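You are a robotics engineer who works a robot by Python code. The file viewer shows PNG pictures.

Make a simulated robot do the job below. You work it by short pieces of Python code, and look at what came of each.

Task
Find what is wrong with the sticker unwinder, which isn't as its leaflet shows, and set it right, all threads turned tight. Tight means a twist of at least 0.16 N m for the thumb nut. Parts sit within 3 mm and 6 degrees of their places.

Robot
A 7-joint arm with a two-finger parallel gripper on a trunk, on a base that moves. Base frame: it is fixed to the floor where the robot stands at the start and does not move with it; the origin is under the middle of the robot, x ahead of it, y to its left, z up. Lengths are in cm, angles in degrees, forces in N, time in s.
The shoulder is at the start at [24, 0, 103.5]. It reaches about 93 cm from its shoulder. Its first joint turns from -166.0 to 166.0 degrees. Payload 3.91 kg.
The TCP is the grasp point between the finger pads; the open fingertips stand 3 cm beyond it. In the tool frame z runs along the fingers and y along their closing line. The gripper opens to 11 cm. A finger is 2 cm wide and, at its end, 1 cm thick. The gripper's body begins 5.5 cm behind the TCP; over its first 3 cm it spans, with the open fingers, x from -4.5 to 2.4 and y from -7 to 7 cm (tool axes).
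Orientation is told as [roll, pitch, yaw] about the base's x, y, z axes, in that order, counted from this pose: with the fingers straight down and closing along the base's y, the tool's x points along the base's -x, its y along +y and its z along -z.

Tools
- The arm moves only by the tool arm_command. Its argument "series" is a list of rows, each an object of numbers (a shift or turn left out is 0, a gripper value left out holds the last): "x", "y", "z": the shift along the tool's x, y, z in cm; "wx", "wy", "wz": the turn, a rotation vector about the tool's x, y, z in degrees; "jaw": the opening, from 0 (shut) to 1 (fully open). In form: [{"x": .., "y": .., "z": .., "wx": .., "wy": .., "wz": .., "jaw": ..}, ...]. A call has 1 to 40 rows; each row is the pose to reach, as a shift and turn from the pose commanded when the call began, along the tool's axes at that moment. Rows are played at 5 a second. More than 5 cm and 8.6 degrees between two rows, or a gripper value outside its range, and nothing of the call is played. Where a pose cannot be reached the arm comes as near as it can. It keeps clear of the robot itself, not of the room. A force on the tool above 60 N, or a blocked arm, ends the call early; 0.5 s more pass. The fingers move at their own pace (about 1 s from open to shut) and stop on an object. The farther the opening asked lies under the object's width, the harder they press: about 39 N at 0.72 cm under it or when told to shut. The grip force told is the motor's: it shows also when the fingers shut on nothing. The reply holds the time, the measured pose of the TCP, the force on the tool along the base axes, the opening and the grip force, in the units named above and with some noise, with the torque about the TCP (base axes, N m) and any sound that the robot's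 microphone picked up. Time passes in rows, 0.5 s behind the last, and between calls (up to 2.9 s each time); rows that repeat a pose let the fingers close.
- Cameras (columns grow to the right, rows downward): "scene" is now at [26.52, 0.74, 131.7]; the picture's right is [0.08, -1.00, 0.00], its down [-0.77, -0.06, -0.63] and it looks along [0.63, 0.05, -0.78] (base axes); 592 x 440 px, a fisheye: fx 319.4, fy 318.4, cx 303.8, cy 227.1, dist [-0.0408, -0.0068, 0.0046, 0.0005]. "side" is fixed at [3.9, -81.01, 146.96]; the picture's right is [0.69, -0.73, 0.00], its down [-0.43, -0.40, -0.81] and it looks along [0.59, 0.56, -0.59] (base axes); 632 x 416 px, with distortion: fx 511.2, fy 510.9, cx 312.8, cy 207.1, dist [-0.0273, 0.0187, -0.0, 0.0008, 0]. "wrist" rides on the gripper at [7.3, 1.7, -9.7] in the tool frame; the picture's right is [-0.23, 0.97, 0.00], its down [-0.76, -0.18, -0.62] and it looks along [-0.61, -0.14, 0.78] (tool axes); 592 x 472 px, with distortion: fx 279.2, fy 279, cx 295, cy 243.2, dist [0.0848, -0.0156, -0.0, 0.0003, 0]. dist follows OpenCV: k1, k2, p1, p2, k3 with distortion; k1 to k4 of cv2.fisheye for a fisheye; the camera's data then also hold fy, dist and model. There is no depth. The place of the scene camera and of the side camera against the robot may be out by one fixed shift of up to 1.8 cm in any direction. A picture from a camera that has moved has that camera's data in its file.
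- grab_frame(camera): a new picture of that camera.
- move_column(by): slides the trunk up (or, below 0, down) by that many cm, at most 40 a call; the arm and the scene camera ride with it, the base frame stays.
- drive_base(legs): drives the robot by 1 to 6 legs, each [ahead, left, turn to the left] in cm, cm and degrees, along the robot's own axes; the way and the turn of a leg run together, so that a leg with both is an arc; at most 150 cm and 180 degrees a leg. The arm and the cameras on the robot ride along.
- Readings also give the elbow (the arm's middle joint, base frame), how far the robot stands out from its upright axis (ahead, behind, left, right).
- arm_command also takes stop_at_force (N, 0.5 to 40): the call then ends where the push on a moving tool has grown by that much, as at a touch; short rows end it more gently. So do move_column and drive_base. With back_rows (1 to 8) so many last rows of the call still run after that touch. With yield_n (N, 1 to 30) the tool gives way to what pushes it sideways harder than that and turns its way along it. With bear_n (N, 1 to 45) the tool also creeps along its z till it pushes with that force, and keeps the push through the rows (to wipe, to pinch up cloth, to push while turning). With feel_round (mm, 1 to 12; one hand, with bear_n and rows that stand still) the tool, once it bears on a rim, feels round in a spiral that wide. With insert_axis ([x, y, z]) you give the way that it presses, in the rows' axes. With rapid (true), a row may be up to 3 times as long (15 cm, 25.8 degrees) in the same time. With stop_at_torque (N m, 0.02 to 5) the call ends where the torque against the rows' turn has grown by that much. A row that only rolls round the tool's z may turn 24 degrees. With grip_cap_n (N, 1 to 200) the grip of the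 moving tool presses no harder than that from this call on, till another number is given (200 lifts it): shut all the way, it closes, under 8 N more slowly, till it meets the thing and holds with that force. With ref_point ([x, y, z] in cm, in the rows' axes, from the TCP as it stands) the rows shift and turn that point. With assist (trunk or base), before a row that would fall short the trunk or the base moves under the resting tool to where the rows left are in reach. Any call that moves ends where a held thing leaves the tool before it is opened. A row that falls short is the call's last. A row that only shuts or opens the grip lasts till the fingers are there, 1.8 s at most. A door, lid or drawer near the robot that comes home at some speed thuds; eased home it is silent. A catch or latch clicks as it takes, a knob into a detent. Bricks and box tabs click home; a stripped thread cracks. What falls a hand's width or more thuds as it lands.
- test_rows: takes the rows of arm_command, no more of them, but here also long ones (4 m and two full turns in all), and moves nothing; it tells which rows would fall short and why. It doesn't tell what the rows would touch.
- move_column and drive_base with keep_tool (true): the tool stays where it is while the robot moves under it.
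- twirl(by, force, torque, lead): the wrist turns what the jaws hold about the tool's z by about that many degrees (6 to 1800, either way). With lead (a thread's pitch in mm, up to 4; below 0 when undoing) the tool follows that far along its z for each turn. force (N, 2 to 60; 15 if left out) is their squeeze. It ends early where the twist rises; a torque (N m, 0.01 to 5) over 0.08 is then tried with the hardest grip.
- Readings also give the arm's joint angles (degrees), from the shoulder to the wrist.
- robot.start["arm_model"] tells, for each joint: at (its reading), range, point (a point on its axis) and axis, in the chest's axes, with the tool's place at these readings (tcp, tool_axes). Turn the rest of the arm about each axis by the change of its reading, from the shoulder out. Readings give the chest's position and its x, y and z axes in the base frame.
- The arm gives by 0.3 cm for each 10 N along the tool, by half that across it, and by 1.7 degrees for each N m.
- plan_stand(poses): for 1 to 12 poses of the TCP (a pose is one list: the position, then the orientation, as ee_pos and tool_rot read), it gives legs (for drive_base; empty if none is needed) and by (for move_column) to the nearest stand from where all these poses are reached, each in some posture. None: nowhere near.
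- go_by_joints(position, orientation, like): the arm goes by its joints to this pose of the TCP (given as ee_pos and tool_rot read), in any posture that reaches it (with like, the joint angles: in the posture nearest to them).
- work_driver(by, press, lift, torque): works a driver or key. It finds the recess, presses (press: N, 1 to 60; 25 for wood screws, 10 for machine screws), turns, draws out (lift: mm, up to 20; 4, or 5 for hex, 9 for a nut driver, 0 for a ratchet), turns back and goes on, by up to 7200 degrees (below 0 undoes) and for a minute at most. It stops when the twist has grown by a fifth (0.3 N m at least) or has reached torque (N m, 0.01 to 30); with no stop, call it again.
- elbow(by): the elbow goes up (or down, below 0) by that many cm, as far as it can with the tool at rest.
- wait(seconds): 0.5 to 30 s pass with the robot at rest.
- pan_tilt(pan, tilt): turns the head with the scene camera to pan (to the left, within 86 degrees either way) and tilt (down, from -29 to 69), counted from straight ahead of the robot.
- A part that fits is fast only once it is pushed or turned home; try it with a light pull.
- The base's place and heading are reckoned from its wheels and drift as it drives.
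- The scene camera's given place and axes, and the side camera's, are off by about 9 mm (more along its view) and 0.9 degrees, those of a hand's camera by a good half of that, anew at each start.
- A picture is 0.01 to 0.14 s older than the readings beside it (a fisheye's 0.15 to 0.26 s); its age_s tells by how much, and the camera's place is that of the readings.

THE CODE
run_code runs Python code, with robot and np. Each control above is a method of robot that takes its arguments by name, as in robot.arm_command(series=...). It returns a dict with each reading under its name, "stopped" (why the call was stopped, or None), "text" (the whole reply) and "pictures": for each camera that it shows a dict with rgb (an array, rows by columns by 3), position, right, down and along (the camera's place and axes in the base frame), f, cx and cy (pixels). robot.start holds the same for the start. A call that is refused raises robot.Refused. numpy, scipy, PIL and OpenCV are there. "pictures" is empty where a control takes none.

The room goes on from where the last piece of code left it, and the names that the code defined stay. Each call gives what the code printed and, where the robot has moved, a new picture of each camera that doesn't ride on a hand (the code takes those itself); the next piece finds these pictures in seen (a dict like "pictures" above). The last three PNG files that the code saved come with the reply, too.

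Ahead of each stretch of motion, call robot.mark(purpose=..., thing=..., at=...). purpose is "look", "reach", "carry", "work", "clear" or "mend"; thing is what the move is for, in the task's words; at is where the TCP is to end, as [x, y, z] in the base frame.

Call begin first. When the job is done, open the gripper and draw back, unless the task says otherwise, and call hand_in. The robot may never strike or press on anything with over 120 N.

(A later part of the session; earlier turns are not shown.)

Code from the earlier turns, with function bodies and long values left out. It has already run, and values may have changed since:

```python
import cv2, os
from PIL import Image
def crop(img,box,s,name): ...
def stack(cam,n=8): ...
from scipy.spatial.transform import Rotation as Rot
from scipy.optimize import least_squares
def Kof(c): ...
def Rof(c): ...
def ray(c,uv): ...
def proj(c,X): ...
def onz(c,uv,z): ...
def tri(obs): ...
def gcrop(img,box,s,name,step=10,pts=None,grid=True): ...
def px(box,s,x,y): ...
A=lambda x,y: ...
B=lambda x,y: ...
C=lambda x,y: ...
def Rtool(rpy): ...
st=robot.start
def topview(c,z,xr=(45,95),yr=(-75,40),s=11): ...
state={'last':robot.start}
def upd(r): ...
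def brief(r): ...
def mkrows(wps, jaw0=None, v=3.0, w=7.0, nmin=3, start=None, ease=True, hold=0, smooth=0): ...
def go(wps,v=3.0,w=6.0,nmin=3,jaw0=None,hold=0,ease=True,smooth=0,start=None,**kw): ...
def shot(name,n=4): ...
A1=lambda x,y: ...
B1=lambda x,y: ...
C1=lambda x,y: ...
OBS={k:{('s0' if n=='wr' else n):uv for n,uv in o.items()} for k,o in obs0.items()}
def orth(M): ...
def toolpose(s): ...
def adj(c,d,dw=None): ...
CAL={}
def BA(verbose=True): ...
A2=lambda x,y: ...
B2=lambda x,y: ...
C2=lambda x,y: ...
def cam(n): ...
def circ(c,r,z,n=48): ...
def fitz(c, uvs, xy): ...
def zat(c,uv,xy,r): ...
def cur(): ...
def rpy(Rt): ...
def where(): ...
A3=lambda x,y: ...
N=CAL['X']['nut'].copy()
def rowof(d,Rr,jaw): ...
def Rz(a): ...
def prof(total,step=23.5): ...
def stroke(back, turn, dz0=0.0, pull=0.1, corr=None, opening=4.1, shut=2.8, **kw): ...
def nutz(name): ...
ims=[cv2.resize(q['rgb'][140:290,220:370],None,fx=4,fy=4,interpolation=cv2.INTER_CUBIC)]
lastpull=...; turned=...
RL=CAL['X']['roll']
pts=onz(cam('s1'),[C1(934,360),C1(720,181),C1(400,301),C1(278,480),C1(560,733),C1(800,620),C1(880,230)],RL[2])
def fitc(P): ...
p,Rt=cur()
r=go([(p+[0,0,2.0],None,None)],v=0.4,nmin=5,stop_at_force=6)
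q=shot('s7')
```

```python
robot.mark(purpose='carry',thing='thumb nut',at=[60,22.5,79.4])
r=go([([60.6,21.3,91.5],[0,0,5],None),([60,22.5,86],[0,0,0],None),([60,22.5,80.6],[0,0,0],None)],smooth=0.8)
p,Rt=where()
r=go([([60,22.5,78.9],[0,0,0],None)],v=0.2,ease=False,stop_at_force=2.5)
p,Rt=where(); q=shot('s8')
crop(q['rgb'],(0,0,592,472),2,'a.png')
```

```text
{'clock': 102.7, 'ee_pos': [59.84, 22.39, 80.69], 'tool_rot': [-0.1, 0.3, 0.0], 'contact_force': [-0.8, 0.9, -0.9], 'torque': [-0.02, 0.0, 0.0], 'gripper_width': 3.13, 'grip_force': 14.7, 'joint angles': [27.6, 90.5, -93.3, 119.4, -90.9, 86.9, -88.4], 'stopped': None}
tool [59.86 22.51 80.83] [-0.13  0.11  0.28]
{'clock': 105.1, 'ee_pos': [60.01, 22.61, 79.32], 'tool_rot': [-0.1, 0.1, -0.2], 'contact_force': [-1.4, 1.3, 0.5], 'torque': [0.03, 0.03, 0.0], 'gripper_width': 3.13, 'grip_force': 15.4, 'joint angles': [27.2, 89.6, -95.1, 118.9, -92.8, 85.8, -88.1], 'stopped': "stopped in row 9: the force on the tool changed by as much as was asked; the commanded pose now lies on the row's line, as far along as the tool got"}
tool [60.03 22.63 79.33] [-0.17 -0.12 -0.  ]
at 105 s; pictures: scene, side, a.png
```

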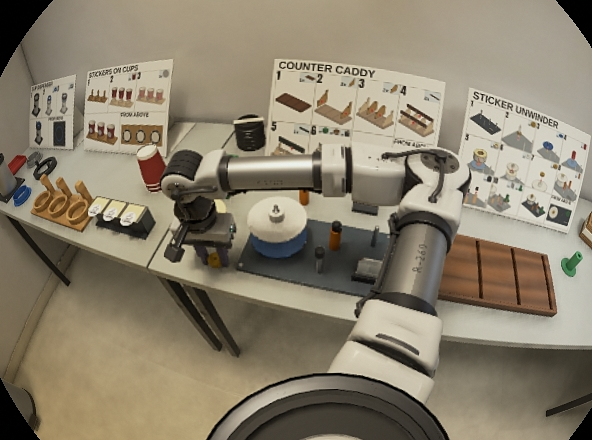

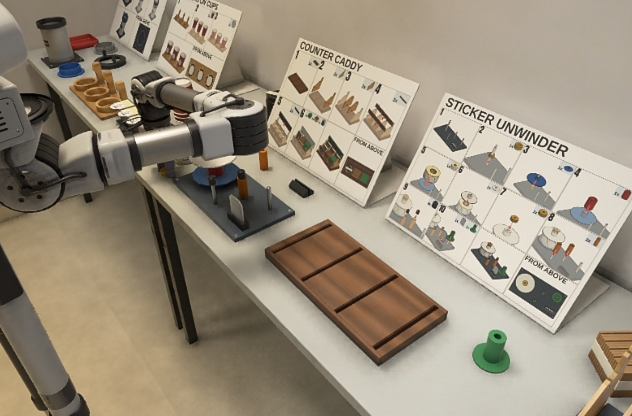

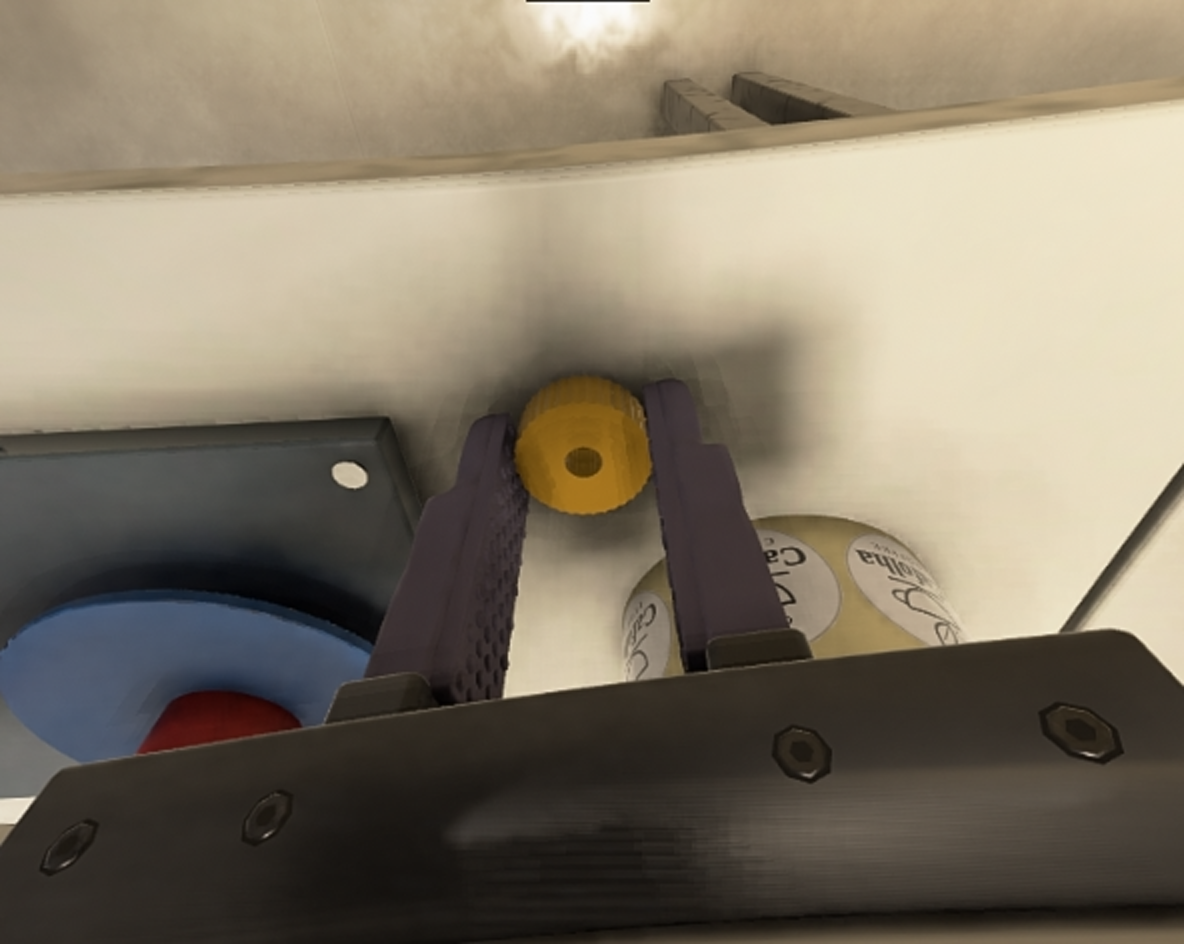

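```python
NUTP=p.copy()
robot.mark(purpose='clear',thing='thumb nut',at=[60,22.6,84])
r=upd(robot.arm_command(series=[dict(jaw=4.2/11)]))
robot.mark(purpose='reach',thing='white disc',at=[N[0],N[1],87.3])
r=go([([60.0,22.6,87.5],None,None),([62,18.8,91.6],None,None),([N[0],N[1],91.6],[0,0,0],None),([N[0],N[1],89.8],[0,0,0],None)],smooth=0.7)
p,Rt=where(); q=shot('s9')
crop(q['rgb'],(0,0,592,472),2,'a.png')
gcrop(q['rgb'],(240,140,350,250),9,'b.png')
```

```text
{'clock': 108.6, 'ee_pos': [66.72, 9.86, 89.68], 'tool_rot': [0.3, 0.2, -0.1], 'contact_force': [0.3, 1.1, -1.0], 'torque': [0.01, 0.04, -0.02], 'gripper_width': 4.23, 'grip_force': 0.1, 'joint angles': [45.1, 95.0, -82.4, 115.5, -82.0, 94.5, -108.9], 'stopped': None}
tool [66.73  9.89 89.76] [0.08 0.1  0.  ]
at 109 s; pictures: scene, side, a.png, b.png
```

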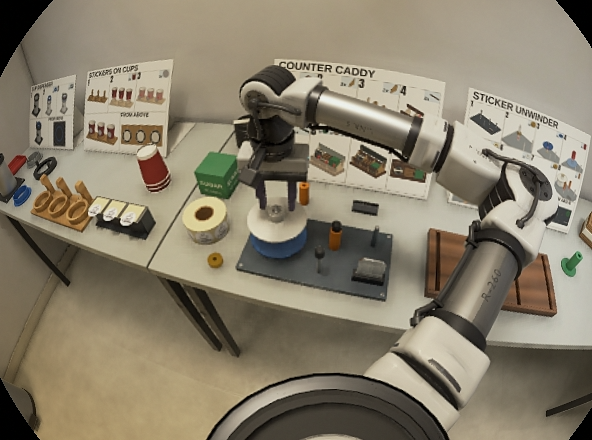

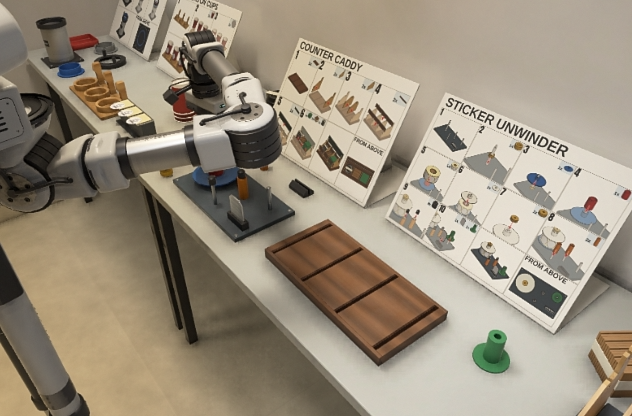

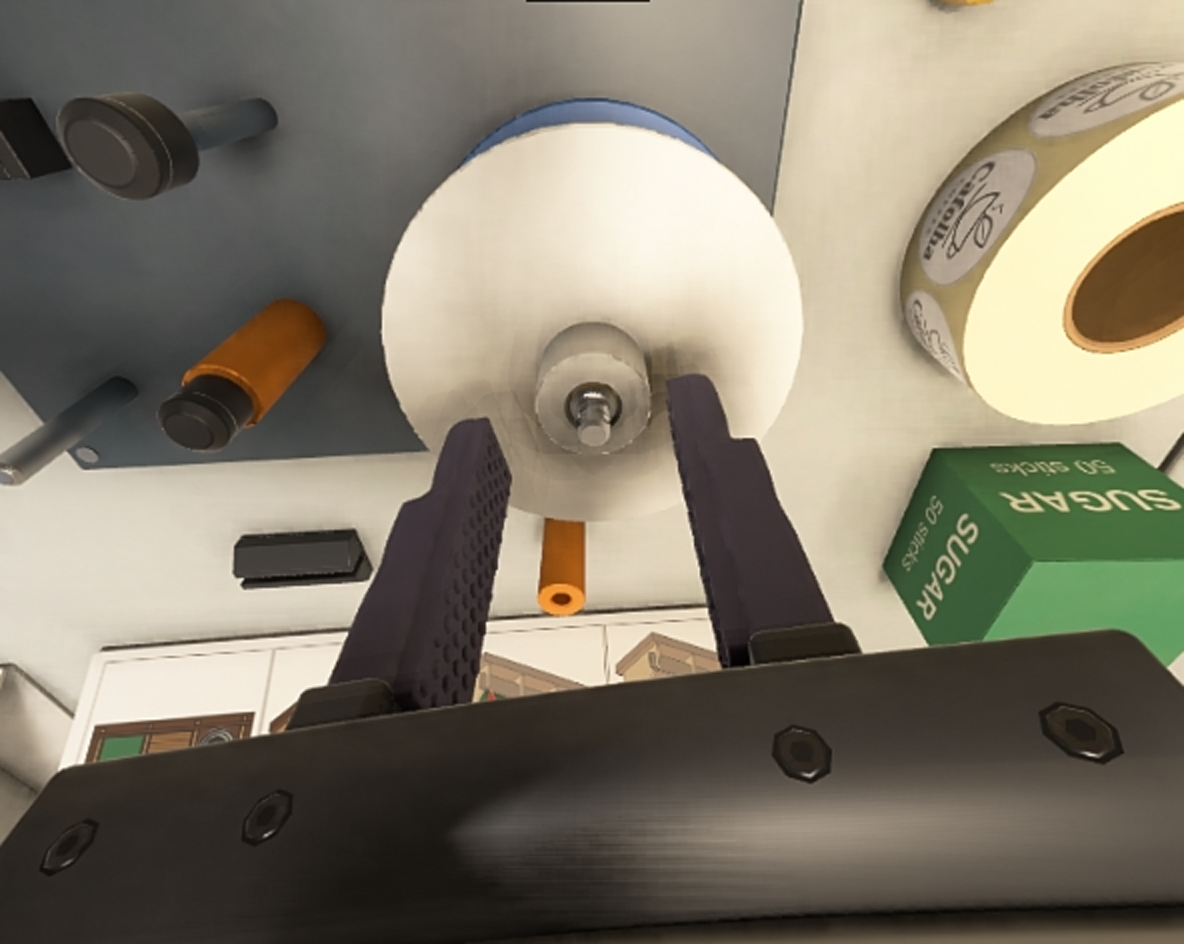

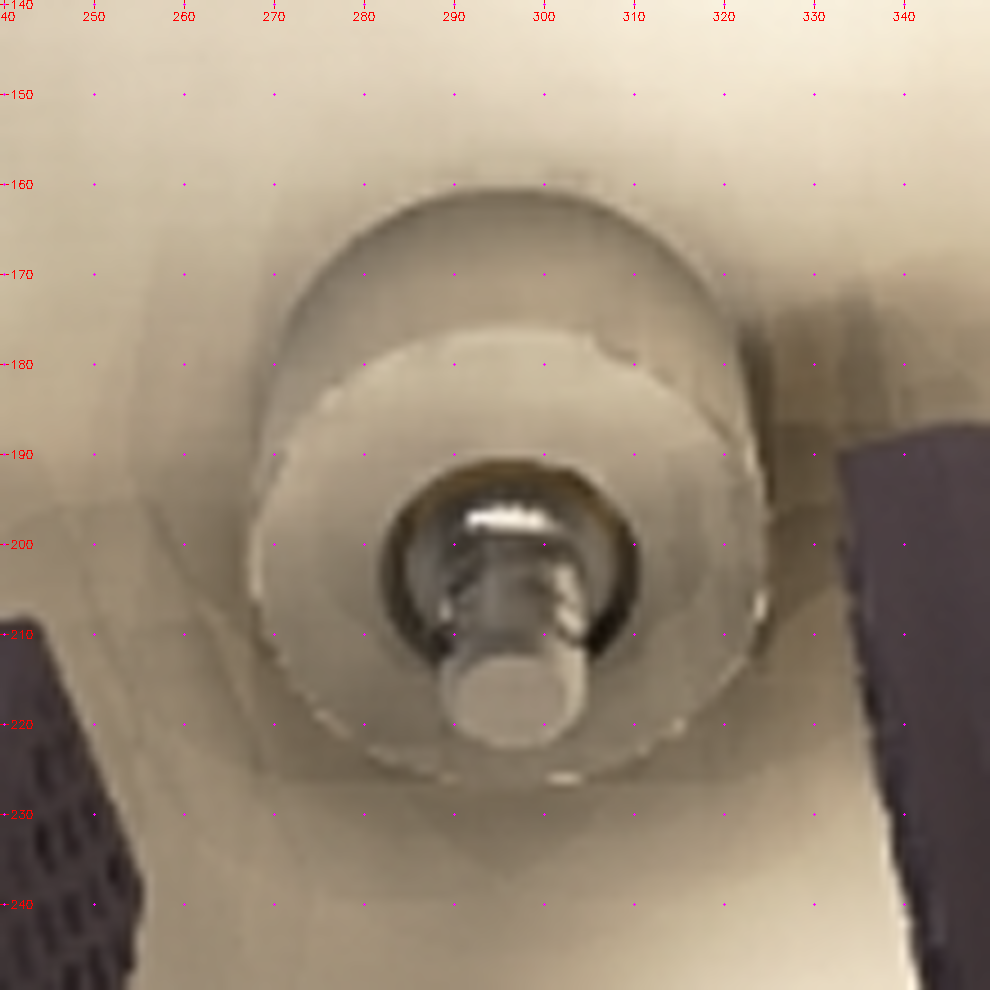

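```python
im=(255*(q['rgb']/255.)**0.7).astype(np.uint8)
gcrop(im,(20,35,150,110),9,'a.png')
gcrop(im,(0,140,170,250),8,'b.png')
gcrop(im,(255,250,310,315),10,'c.png')
```

```text
at 109 s; pictures: a.png, b.png, c.png
```

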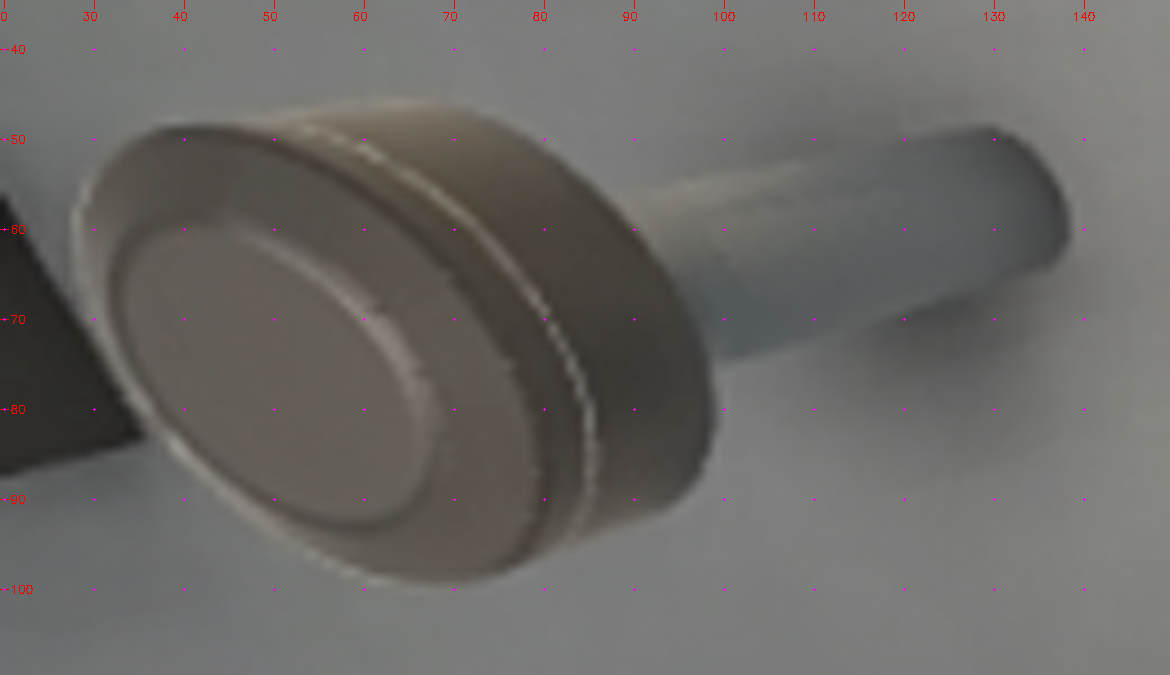

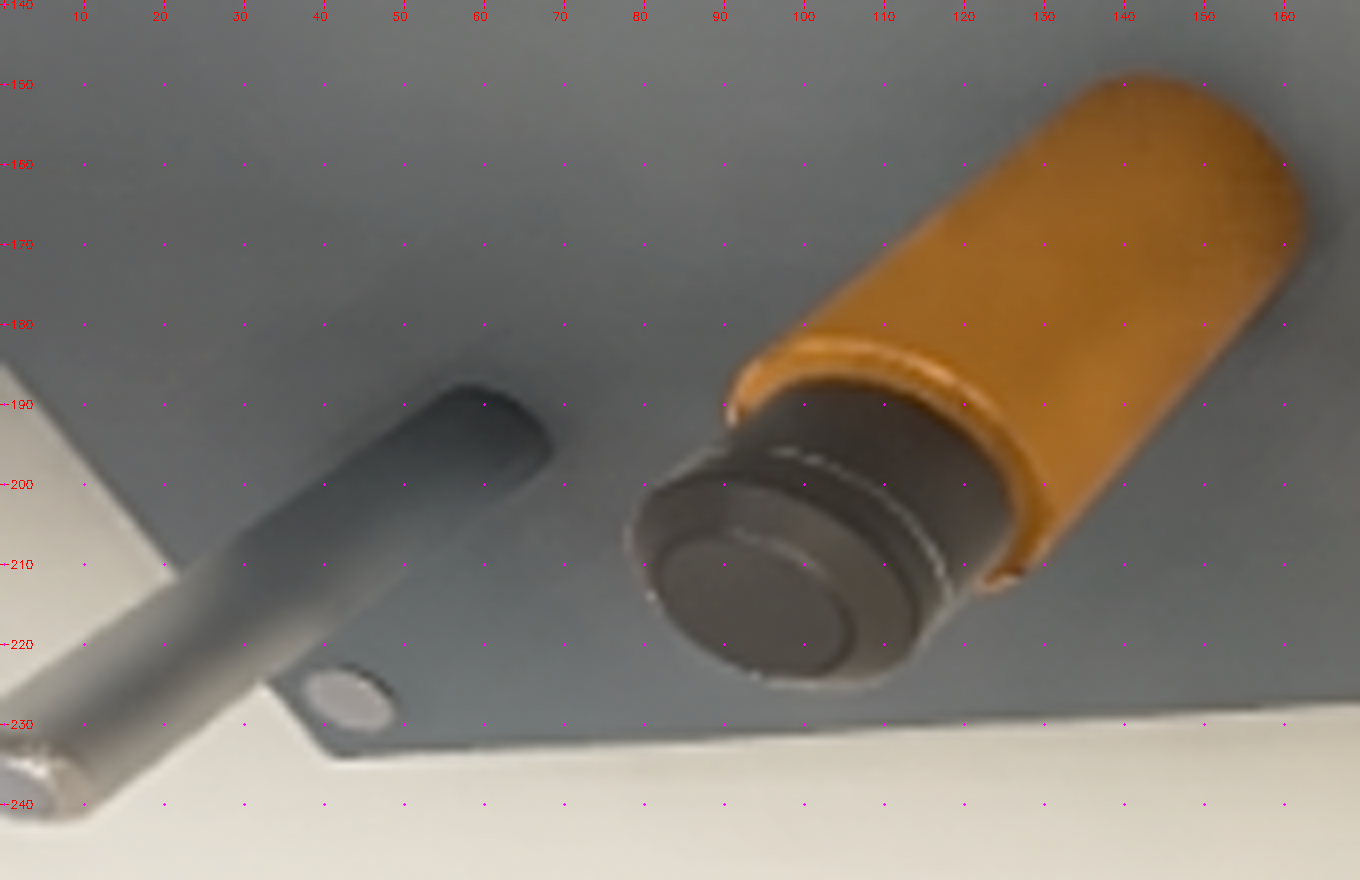

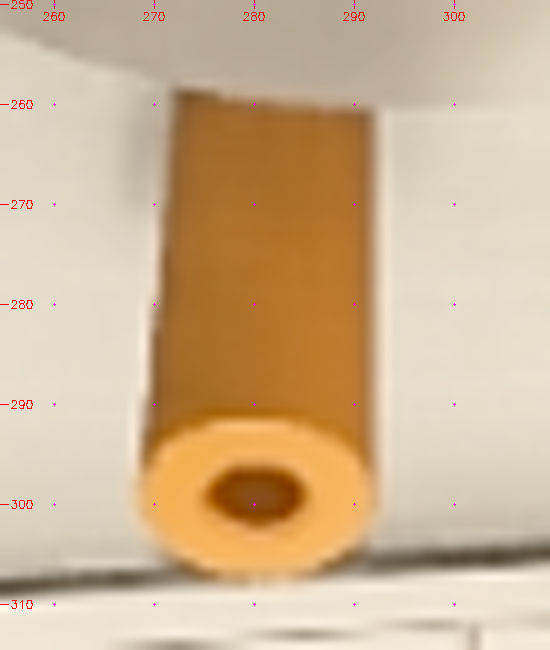

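```python
A9=lambda x,y:px((20,35),9,x,y); B9=lambda x,y:px((0,140),8,x,y); C9=lambda x,y:px((255,250),10,x,y); D9=lambda x,y:px((240,140),9,x,y)
OBS['cap1']['s9']=A9(268,379); OBS['cap2']['s9']=B9(753,606); OBS['scrBR']['s9']=B9(348,699); OBS['roller']['s9']=C9(256,495)
OBS['pinb']['s9']=B9(496,431)
OBS['roller']['s7']=A3(68,701)
BA()
N=CAL['X']['nut'].copy()
print('spindle top z',zat(cam('s9'),D9(511,701),N,0),onz(cam('s9'),D9(511,701),87.2))
print('hub top',fitz(cam('s9'),[D9(250,560),D9(771,560),D9(511,326),D9(511,788)],N),fitc(onz(cam('s9'),[D9(250,560),D9(771,560),D9(511,326),D9(511,788)],85.92)))
print('hole',fitc(onz(cam('s9'),[D9(383,570),D9(641,570),D9(511,459),D9(430,656),D9(600,652)],85.92)))
```

```text
wrist [ 0.15 -0.77  0.49  0.35 -0.24  0.13] [0.03 0.06 0.09 0.1  0.1  0.12] 
side [ 0.17  0.13  0.28  0.32 -0.26 -0.85] sc [-0.32  0.52  1.12 -0.26  0.55  0.3 ] fing [0.98 2.96 0.1 ]
nut [66.51 10.08 87.69] [0.03 0.04 0.11]
scrFL [59.38 16.88 77.27] [0.04 0.04 0.12]
scrFR [ 54.87 -10.99  77.3 ] [0.07 0.08 0.12]
scrBR [ 68.88 -13.27  77.32] [0.07 0.1  0.12]
roller [78.61  5.87 81.58] [0.07 0.05 0.12]
roll [69.26 26.84 80.74] [0.14 0.1  0.21]
cap1 [59.18  1.37 84.62] [0.04 0.05 0.11]
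cap2 [65.44 -1.44 84.61] [0.04 0.06 0.11]
pin [66.37 -9.48 83.12] [0.06 0.08 0.12]
post1b [59.2   1.35 77.21] [0.05 0.05 0.12]
pinb [66.39 -9.51 77.23] [0.06 0.08 0.12]
cornFR [ 53.96 -11.63  77.17] [0.07 0.09 0.12]
cornFL [58.7  17.76 77.18] [0.05 0.05 0.12]
spool [ 63.05 -66.07  81.6 ] [0.29 0.29 0.32]
big [('cap2', 's0', [-0.4, 1.4]), ('cap2', 's9', [0.2, -0.8]), ('cornFR', 'sc', [1.1, 0.4])]
spindle top z 87.22928798635303 [66.55 10.16 87.2 ]
hub top (array([ 1.52, 85.89]), array([-0.11,  0.08,  0.01,  0.01])) (array([66.51, 10.18,  1.51]), array([-0.01, -0.01,  0.01,  0.01]))
hole (array([66.52, 10.19,  0.74]), array([ 0.01,  0.  , -0.  , -0.  ,  0.  ]))
at 109 s; pictures: none, as the robot has not moved
```

```python
robot.mark(purpose='reach',thing='white disc',at=[66.52,10.17,87.3])
r=go([([66.52,10.16,87.3],[0,0,0],3.8)],v=1.0,nmin=4,stop_at_force=8)
r=upd(robot.arm_command(series=[dict(jaw=2.45/11)]*3)); brief(r); print(r.get('mean force'))
p,Rt=where(); DISC0=p.copy(); q=shot('s10')
robot.mark(purpose='carry',thing='white disc',at=[80.9,15.3,79.5])
r=go([(p+[0,0,5.5],None,None)],v=1.0,stop_at_force=8)
p,Rt=where(); q2=shot('s11')
crop(q['rgb'],(0,0,592,472),2,'a.png')
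crop(q2['rgb'],(0,0,592,472),2,'b.png')
s=stack('side',4); crop(s['rgb'],(150,90,330,260),6,'c.png')
```

```text
{'clock': 110.0, 'ee_pos': [66.31, 10.27, 87.21], 'tool_rot': [0.3, 0.1, -0.1], 'contact_force': [0.8, -0.1, -0.5], 'torque': [-0.02, -0.01, 0.0], 'gripper_width': 3.83, 'grip_force': 0.0, 'joint angles': [44.9, 93.4, -85.2, 116.6, -84.6, 92.6, -107.9], 'stopped': None}
{'clock': 111.4, 'ee_pos': [66.3, 10.25, 87.08], 'tool_rot': [0.0, 0.1, 0.0], 'contact_force': [0.3, -4.3, 0.4], 'torque': [-0.03, 0.02, -0.04], 'gripper_width': 2.88, 'grip_force': 22.7, 'joint angles': [44.8, 93.5, -85.3, 116.6, -84.7, 92.7, -107.8], 'stopped': None}
[-0.28, -1.78, 0.22]
tool [66.32 10.22 87.15] [-0.04 -0.02 -0.05]
{'clock': 114.2, 'ee_pos': [66.32, 10.25, 92.78], 'tool_rot': [0.1, 0.1, 0.0], 'contact_force': [0.2, -0.1, -0.6], 'torque': [0.01, -0.01, 0.03], 'gripper_width': 2.88, 'grip_force': 23.4, 'joint angles': [44.6, 97.3, -78.6, 114.8, -78.4, 97.1, -108.3], 'stopped': None}
tool [66.32 10.08 92.85] [ 0.07 -0.01  0.13]
at 114 s; pictures: scene, side, a.png, b.png, c.png
```

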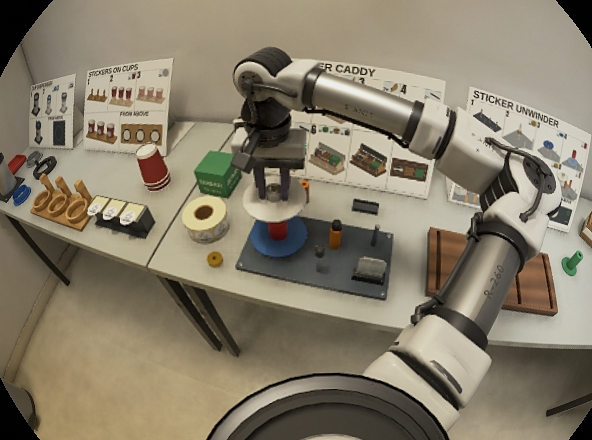

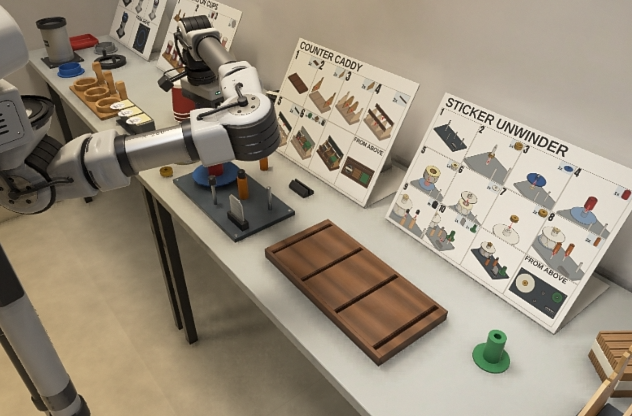

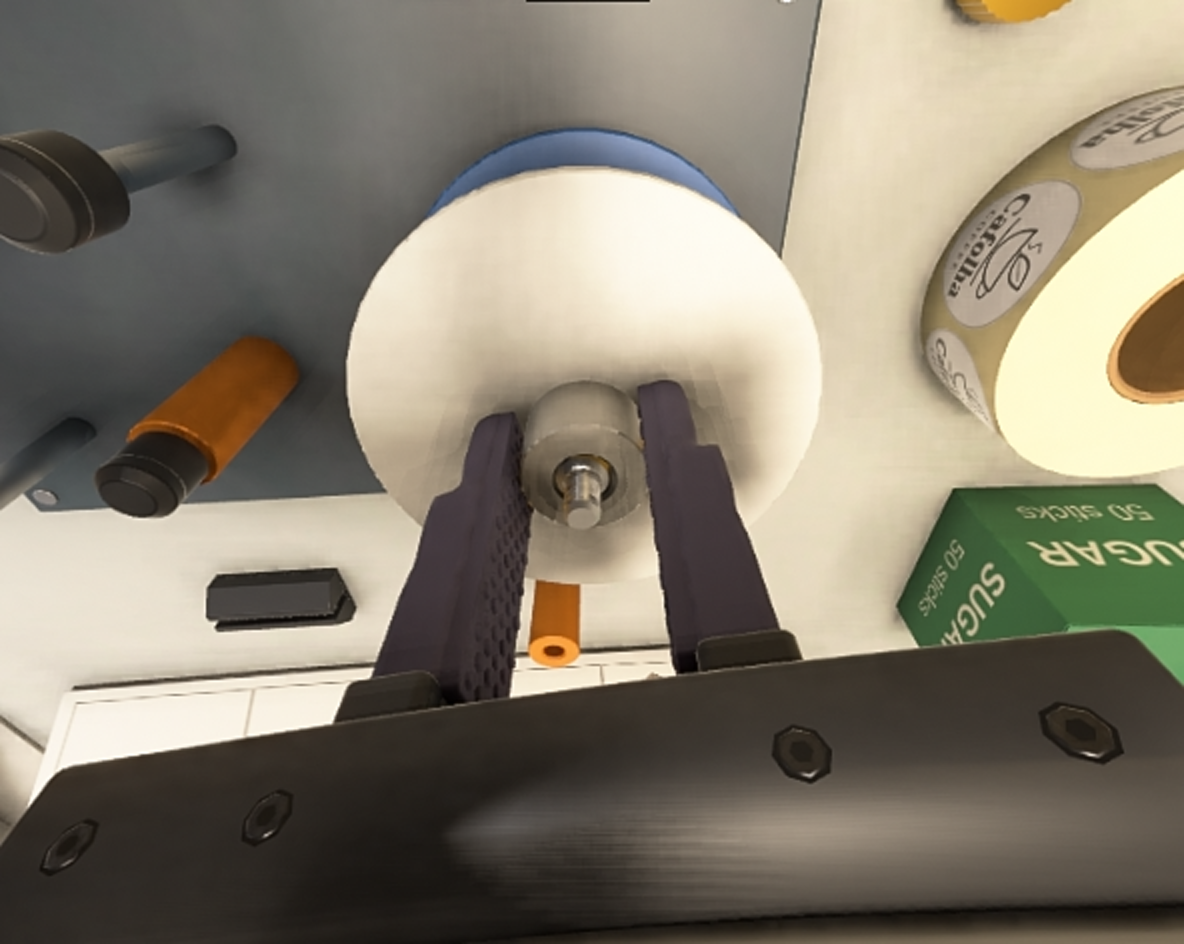

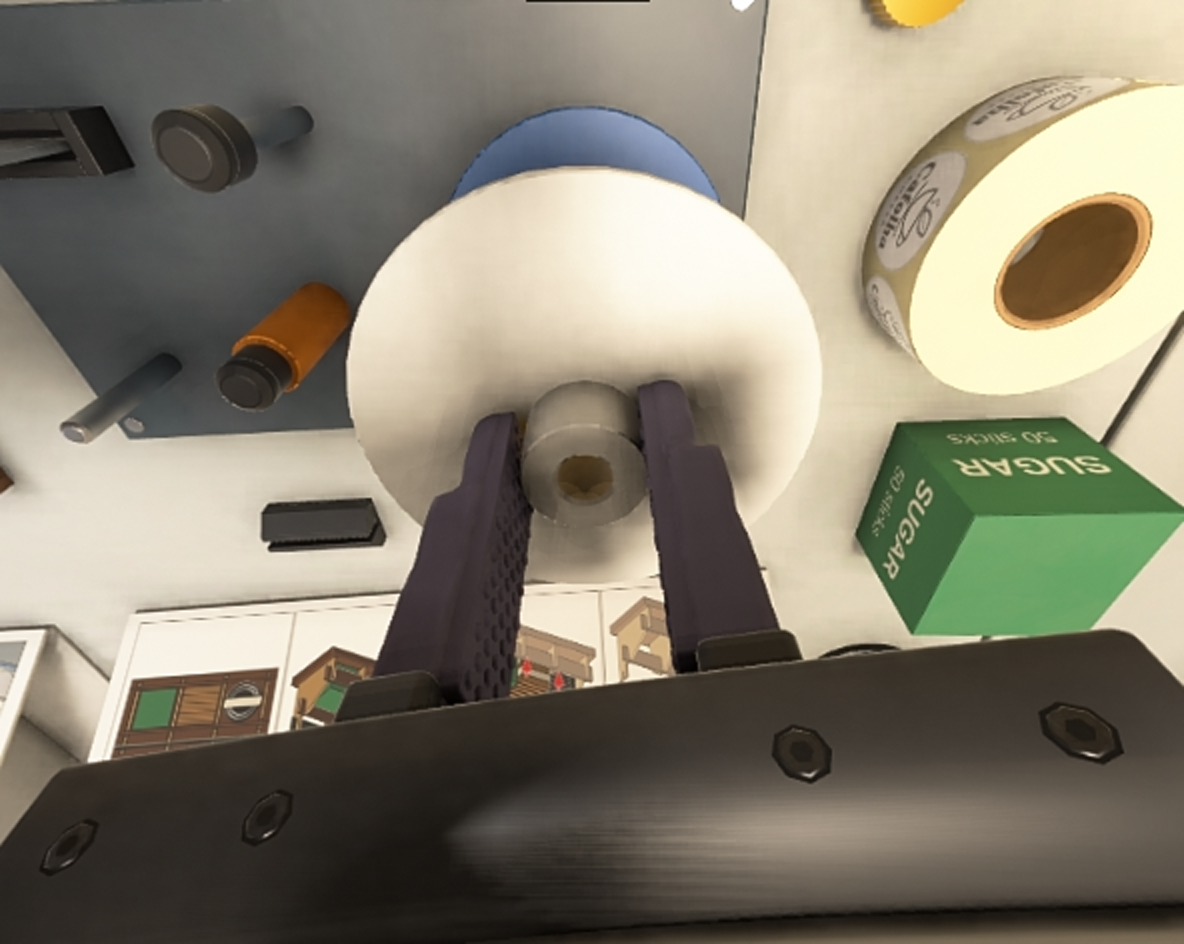

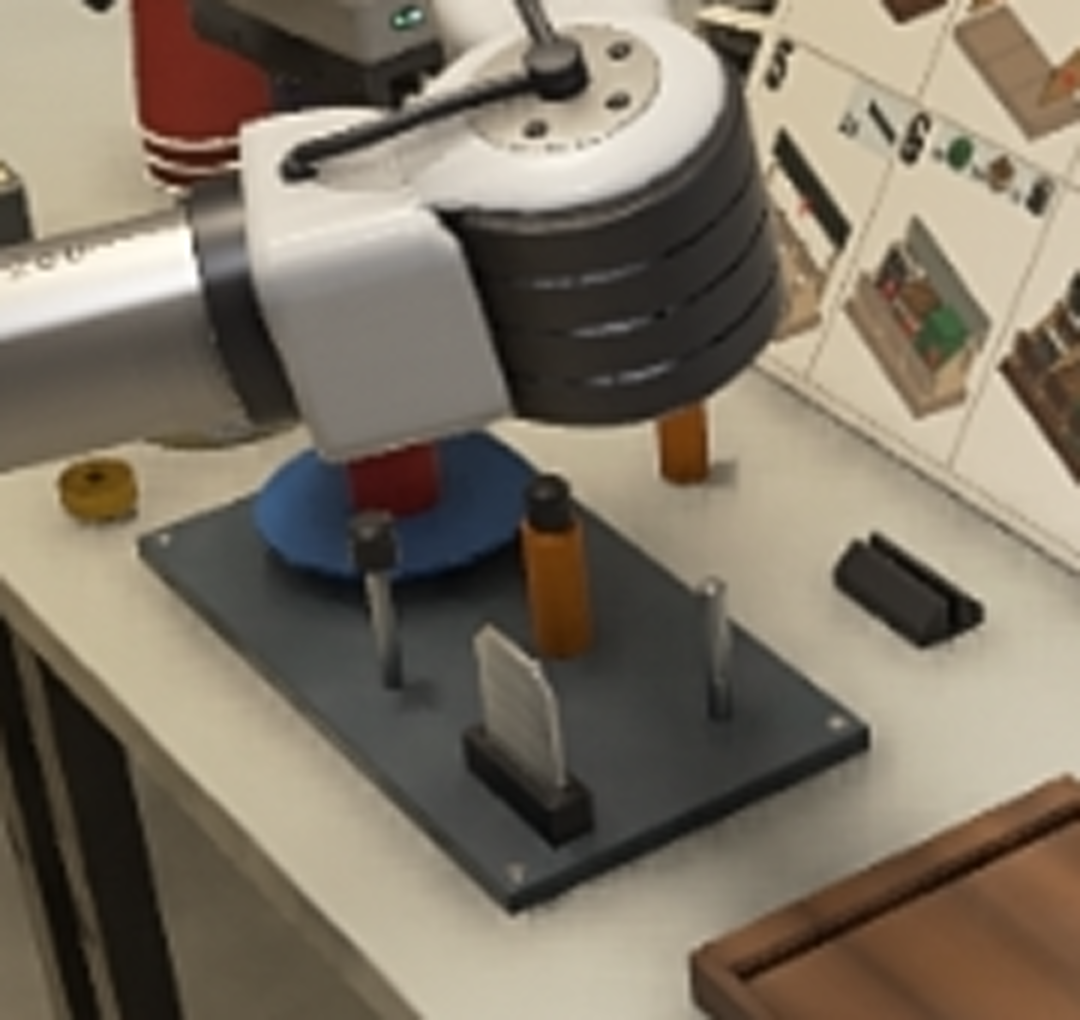

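```python
WTc=CAL['wt']
def intool(uvs,z):  # pixels on a plane z of the tool frame
    return onz(CAL['wt'],np.array(uvs,float),z)
h=lambda x,y:px((0,0),2,x,y)
print('disc in tool',fitc(intool([h(347,378),h(821,378),h(585,168),h(560,581),h(400,241),h(770,244)],87.15-83.9)))
# track the commanded pose
state['cmd']=(np.array([66.32,10.17,92.75]),Rtool([0.05,0.03,0.05]))
def track(rows,r):
    if r['stopped']:
        state['cmd']=cur(); return
    p0,Rc=state['cmd']; l=rows[-1]
    p=p0+Rc@np.array([l.get(k,0) for k in 'xyz']); Rn=Rc@Rot.from_rotvec(np.radians([l.get(k,0) for k in('wx','wy','wz')])).as_matrix()
    pm,Rm=cur(); f=np.linalg.norm(r['contact_force'])
    print('   meas-cmd',pm-p,np.degrees(Rot.from_matrix(Rm@Rn.T).as_rotvec()))
    if f<2.5:
        p=p+0.25*(pm-p); Rn=Rot.from_rotvec(0.25*Rot.from_matrix(Rm@Rn.T).as_rotvec()).as_matrix()@Rn
    state['cmd']=(p,Rn)
def go(wps,v=3.0,w=6.0,nmin=3,jaw0=None,hold=0,ease=True,smooth=0,**kw):
    rows=mkrows(wps,jaw0=jaw0,v=v,w=w,nmin=nmin,hold=hold,ease=ease,smooth=smooth,start=state['cmd'])
    r=upd(robot.arm_command(series=rows,**kw)); brief(r); track(rows,r)
    if r.get('mean force') is not None: print('   mean force',r['mean force'])
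    ex=[k for k in r if k not in st and k not in('mean force',"joints allow a turn about the tool's z of")]
    if ex: print({k:r[k] for k in ex})
    return r
def jaw(cm,n=1,**kw):
    r=upd(robot.arm_command(series=[dict(jaw=cm/11)]*n,**kw)); brief(r); print('   mean force',r.get('mean force')); return r
robot.mark(purpose='carry',thing='white disc',at=[80.7,15.3,79.6])
r=go([([79.5,14.9,92.3],[0,0,0],None),([80.7,15.3,88],[0,0,0],None),([80.7,15.3,82.0],[0,0,0],None)],smooth=0.8)
p,Rt=where(); q=shot('s12')
crop(q['rgb'],(0,0,592,472),2,'a.png')
s=stack('scene',3); crop(s['rgb'],(170,110,380,290),5,'b.png')
```

```text
disc in tool (array([-0.1 ,  0.  ,  5.81]), array([-0.01, -0.02, -0.02,  0.01,  0.01,  0.02]))
{'clock': 116.9, 'ee_pos': [80.79, 15.23, 81.68], 'tool_rot': [0.0, 0.1, 0.0], 'contact_force': [1.0, -0.1, -1.1], 'torque': [0.02, 0.02, -0.01], 'gripper_width': 2.88, 'grip_force': 22.7, 'joint angles': [26.2, 90.1, -91.0, 82.4, -89.7, 89.1, -123.7], 'stopped': None}
   meas-cmd [ 0.14 -0.08 -0.08] [-0.08 -0.04  0.03]
tool [80.84 15.22 81.92] [-0.08 -0.04  0.03]
at 117 s; pictures: scene, side, a.png, b.png
```

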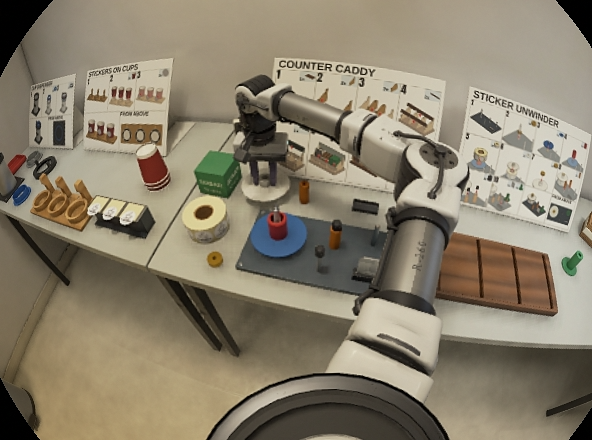

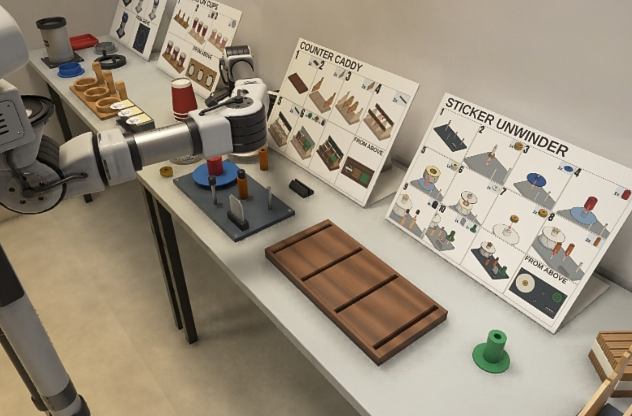

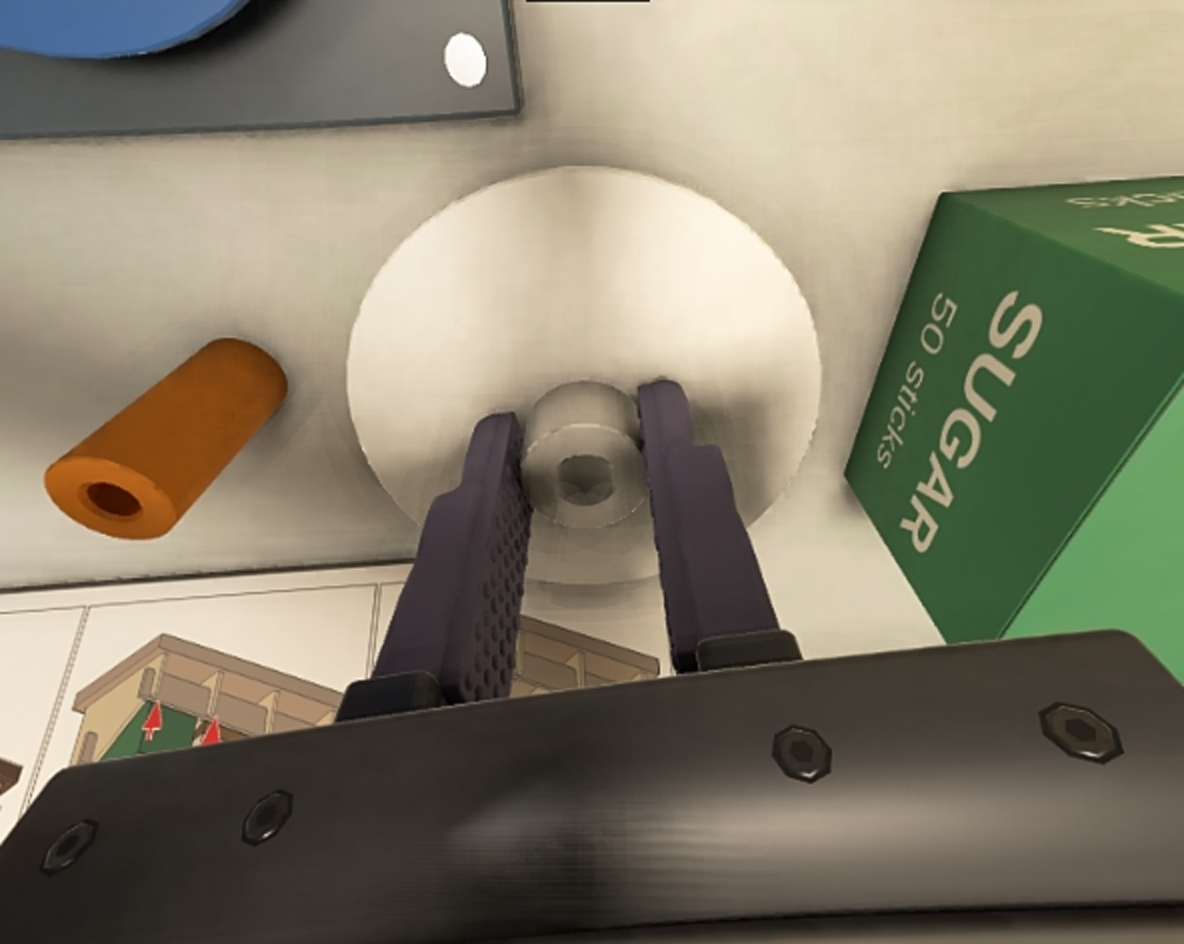

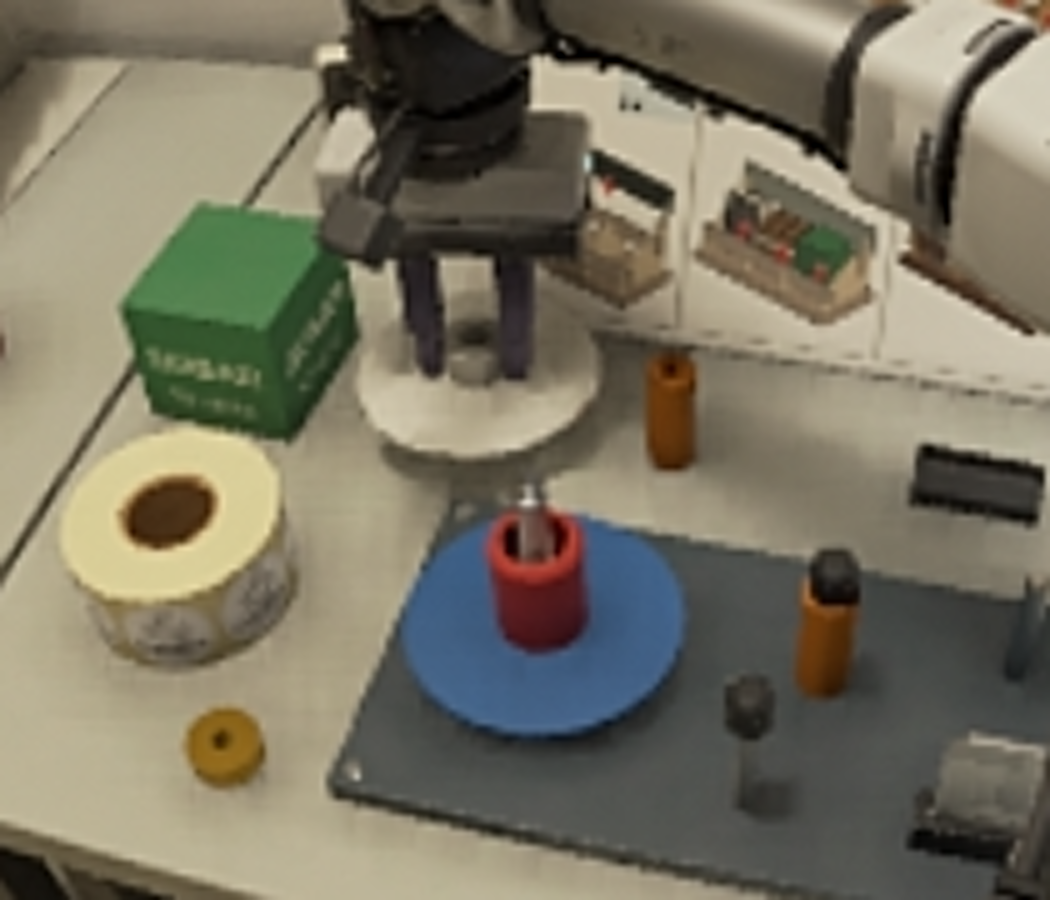

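```python
c=cam('s12')
pl=onz(c,[h(521,112),h(0,138)],77.2); lf=onz(c,[h(410,558),h(0,589)],76.1)
ctr=np.array([80.9,15.3])
def dist(P,x): 
    d=P[1,:2]-P[0,:2]; d/=np.linalg.norm(d); v=x-P[0,:2]; return abs(d[0]*v[1]-d[1]*v[0])
print(pl,lf,dist(pl,ctr),dist(lf,ctr))
if min(dist(pl,ctr),dist(lf,ctr))>6.15:
    r=go([([80.75,15.3,79.1],[0,0,0],None)],v=0.25,ease=False,stop_at_force=2.5)
    p,Rt=where(); q=shot('s13'); crop(q['rgb'],(0,0,592,472),2,'a.png')
```

```text
[[74.35 15.47 77.2 ]
 [72.76  5.33 77.2 ]] [[86.62  7.18 76.1 ]
 [84.63 -7.62 76.1 ]] 6.499453515189916 6.753435956146589
{'clock': 119.9, 'ee_pos': [80.83, 15.31, 79.55], 'tool_rot': [0.0, 0.1, 0.0], 'contact_force': [0.4, 0.1, 0.1], 'torque': [-0.01, 0.02, -0.03], 'gripper_width': 2.88, 'grip_force': 23.5, 'joint angles': [26.1, 88.5, -92.5, 82.2, -91.0, 87.4, -123.8], 'stopped': "stopped in row 12: the force on the tool changed by as much as was asked; the commanded pose now lies on the row's line, as far along as the tool got"}
{'stopped in row 12': "the force on the tool changed by as much as was asked; the commanded pose now lies on the row's line, as far along as the tool got"}
tool [80.8  15.16 79.66] [-0.01  0.01  0.07]
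at 120 s; pictures: scene, side, a.png
```

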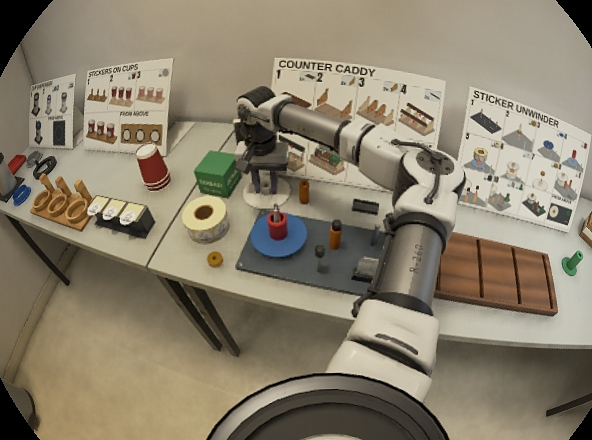

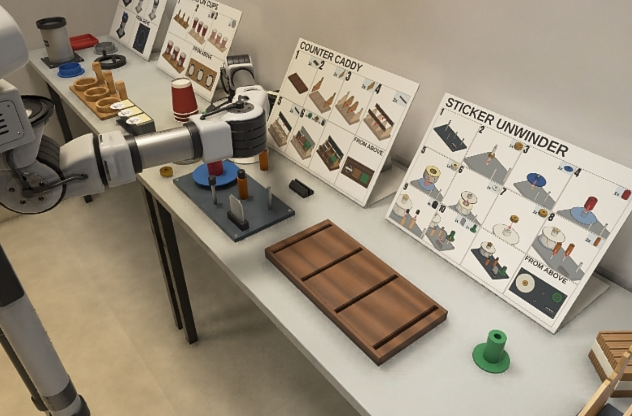

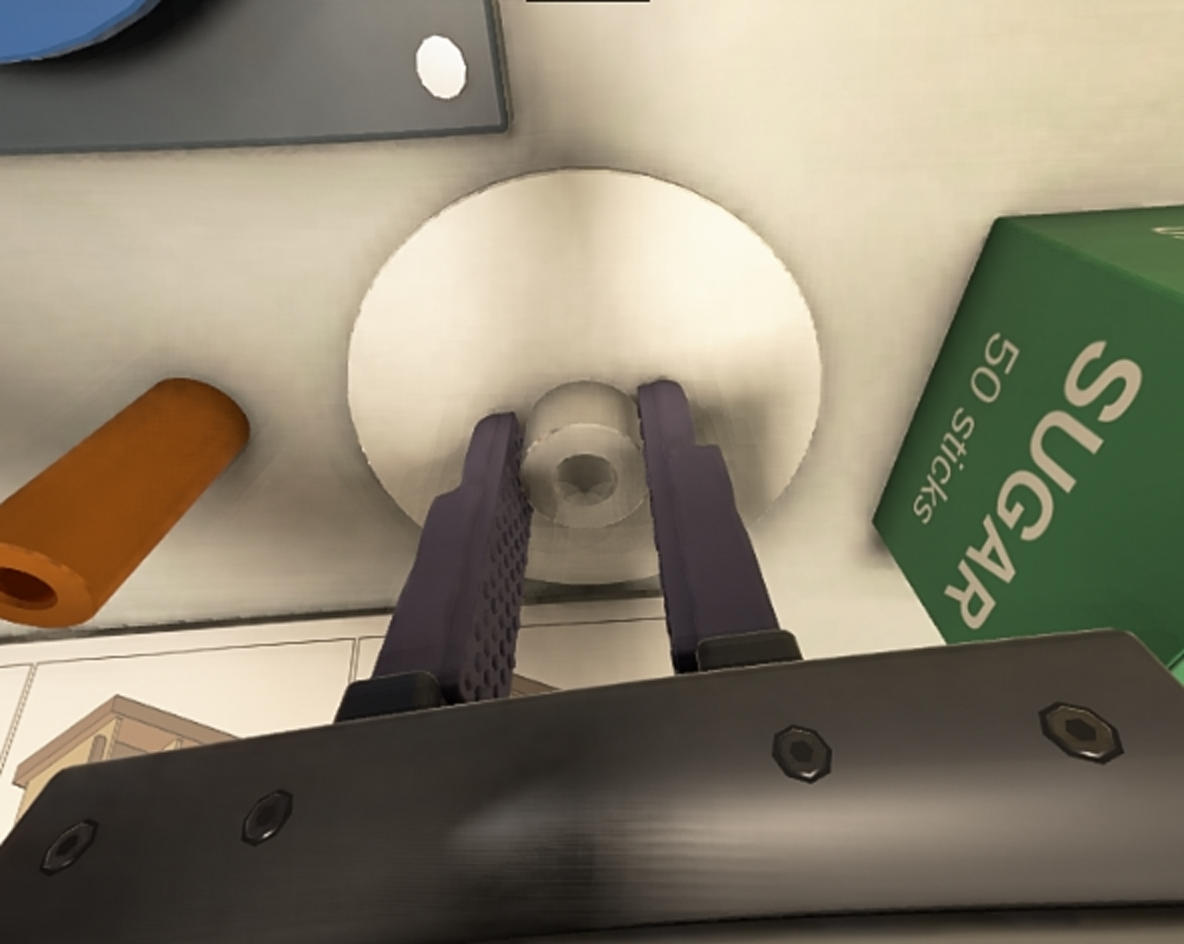

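```python
print('sugar top',tri([(cam('s9'),h(1030,561)),(cam('s11'),h(973,515))]))
def cur():
    p=robot.grab_frame(camera='wrist')['pictures']['wrist']
    r=state['last']; Rt=Rtool(r['tool_rot']); pc,Rc=toolpose(p)
    return (pc+np.array(r['ee_pos']))/2, Rot.from_matrix([Rt,Rc]).mean().as_matrix()
state['cmd']=cur(); DISCP=state['cmd'][0].copy(); print(DISCP)
robot.mark(purpose='clear',thing='white disc',at=[80.8,15.2,86])
r=jaw(4.2)
robot.mark(purpose='reach',thing='sticker roll',at=[69.25,26.83,80.6])
r=go([([80.8,15.25,84.5],None,None),([77.5,16.5,88.2],None,5.5),([71,24.5,88.2],None,10.5),([69.25,26.83,85.6],[0,0,0],11)],smooth=0.8)
p,Rt=where(); q=shot('s14')
crop(q['rgb'],(0,0,592,472),2,'a.png')
```

```text
sugar top (array([78.42, 24.3 , 83.28]), [array([-0.3,  0.2]), array([ 0.2, -0.2])])
[80.81 15.23 79.6 ]
{'clock': 120.7, 'ee_pos': [80.82, 15.32, 79.55], 'tool_rot': [0.1, 0.1, 0.0], 'contact_force': [0.6, -0.3, -0.6], 'torque': [-0.02, -0.03, -0.01], 'gripper_width': 4.17, 'grip_force': 0.0, 'joint angles': [26.1, 88.5, -92.5, 82.2, -91.0, 87.4, -123.8], 'stopped': None}
   mean force [0.12, -0.33, 0.08]
{'clock': 123.3, 'ee_pos': [69.3, 27.09, 85.6], 'tool_rot': [0.0, -0.2, -0.1], 'contact_force': [0.1, 0.5, 0.3], 'torque': [0.01, 0.02, 0.0], 'gripper_width': 10.73, 'grip_force': 0.0, 'joint angles': [17.8, 94.2, -88.9, 97.4, -85.9, 90.5, -100.2], 'stopped': None}
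   meas-cmd [-0.    0.26  0.02] [-0.09 -0.22 -0.04]
tool [69.25 27.09 85.62] [-0.08 -0.22 -0.04]
at 123 s; pictures: scene, side, a.png
```

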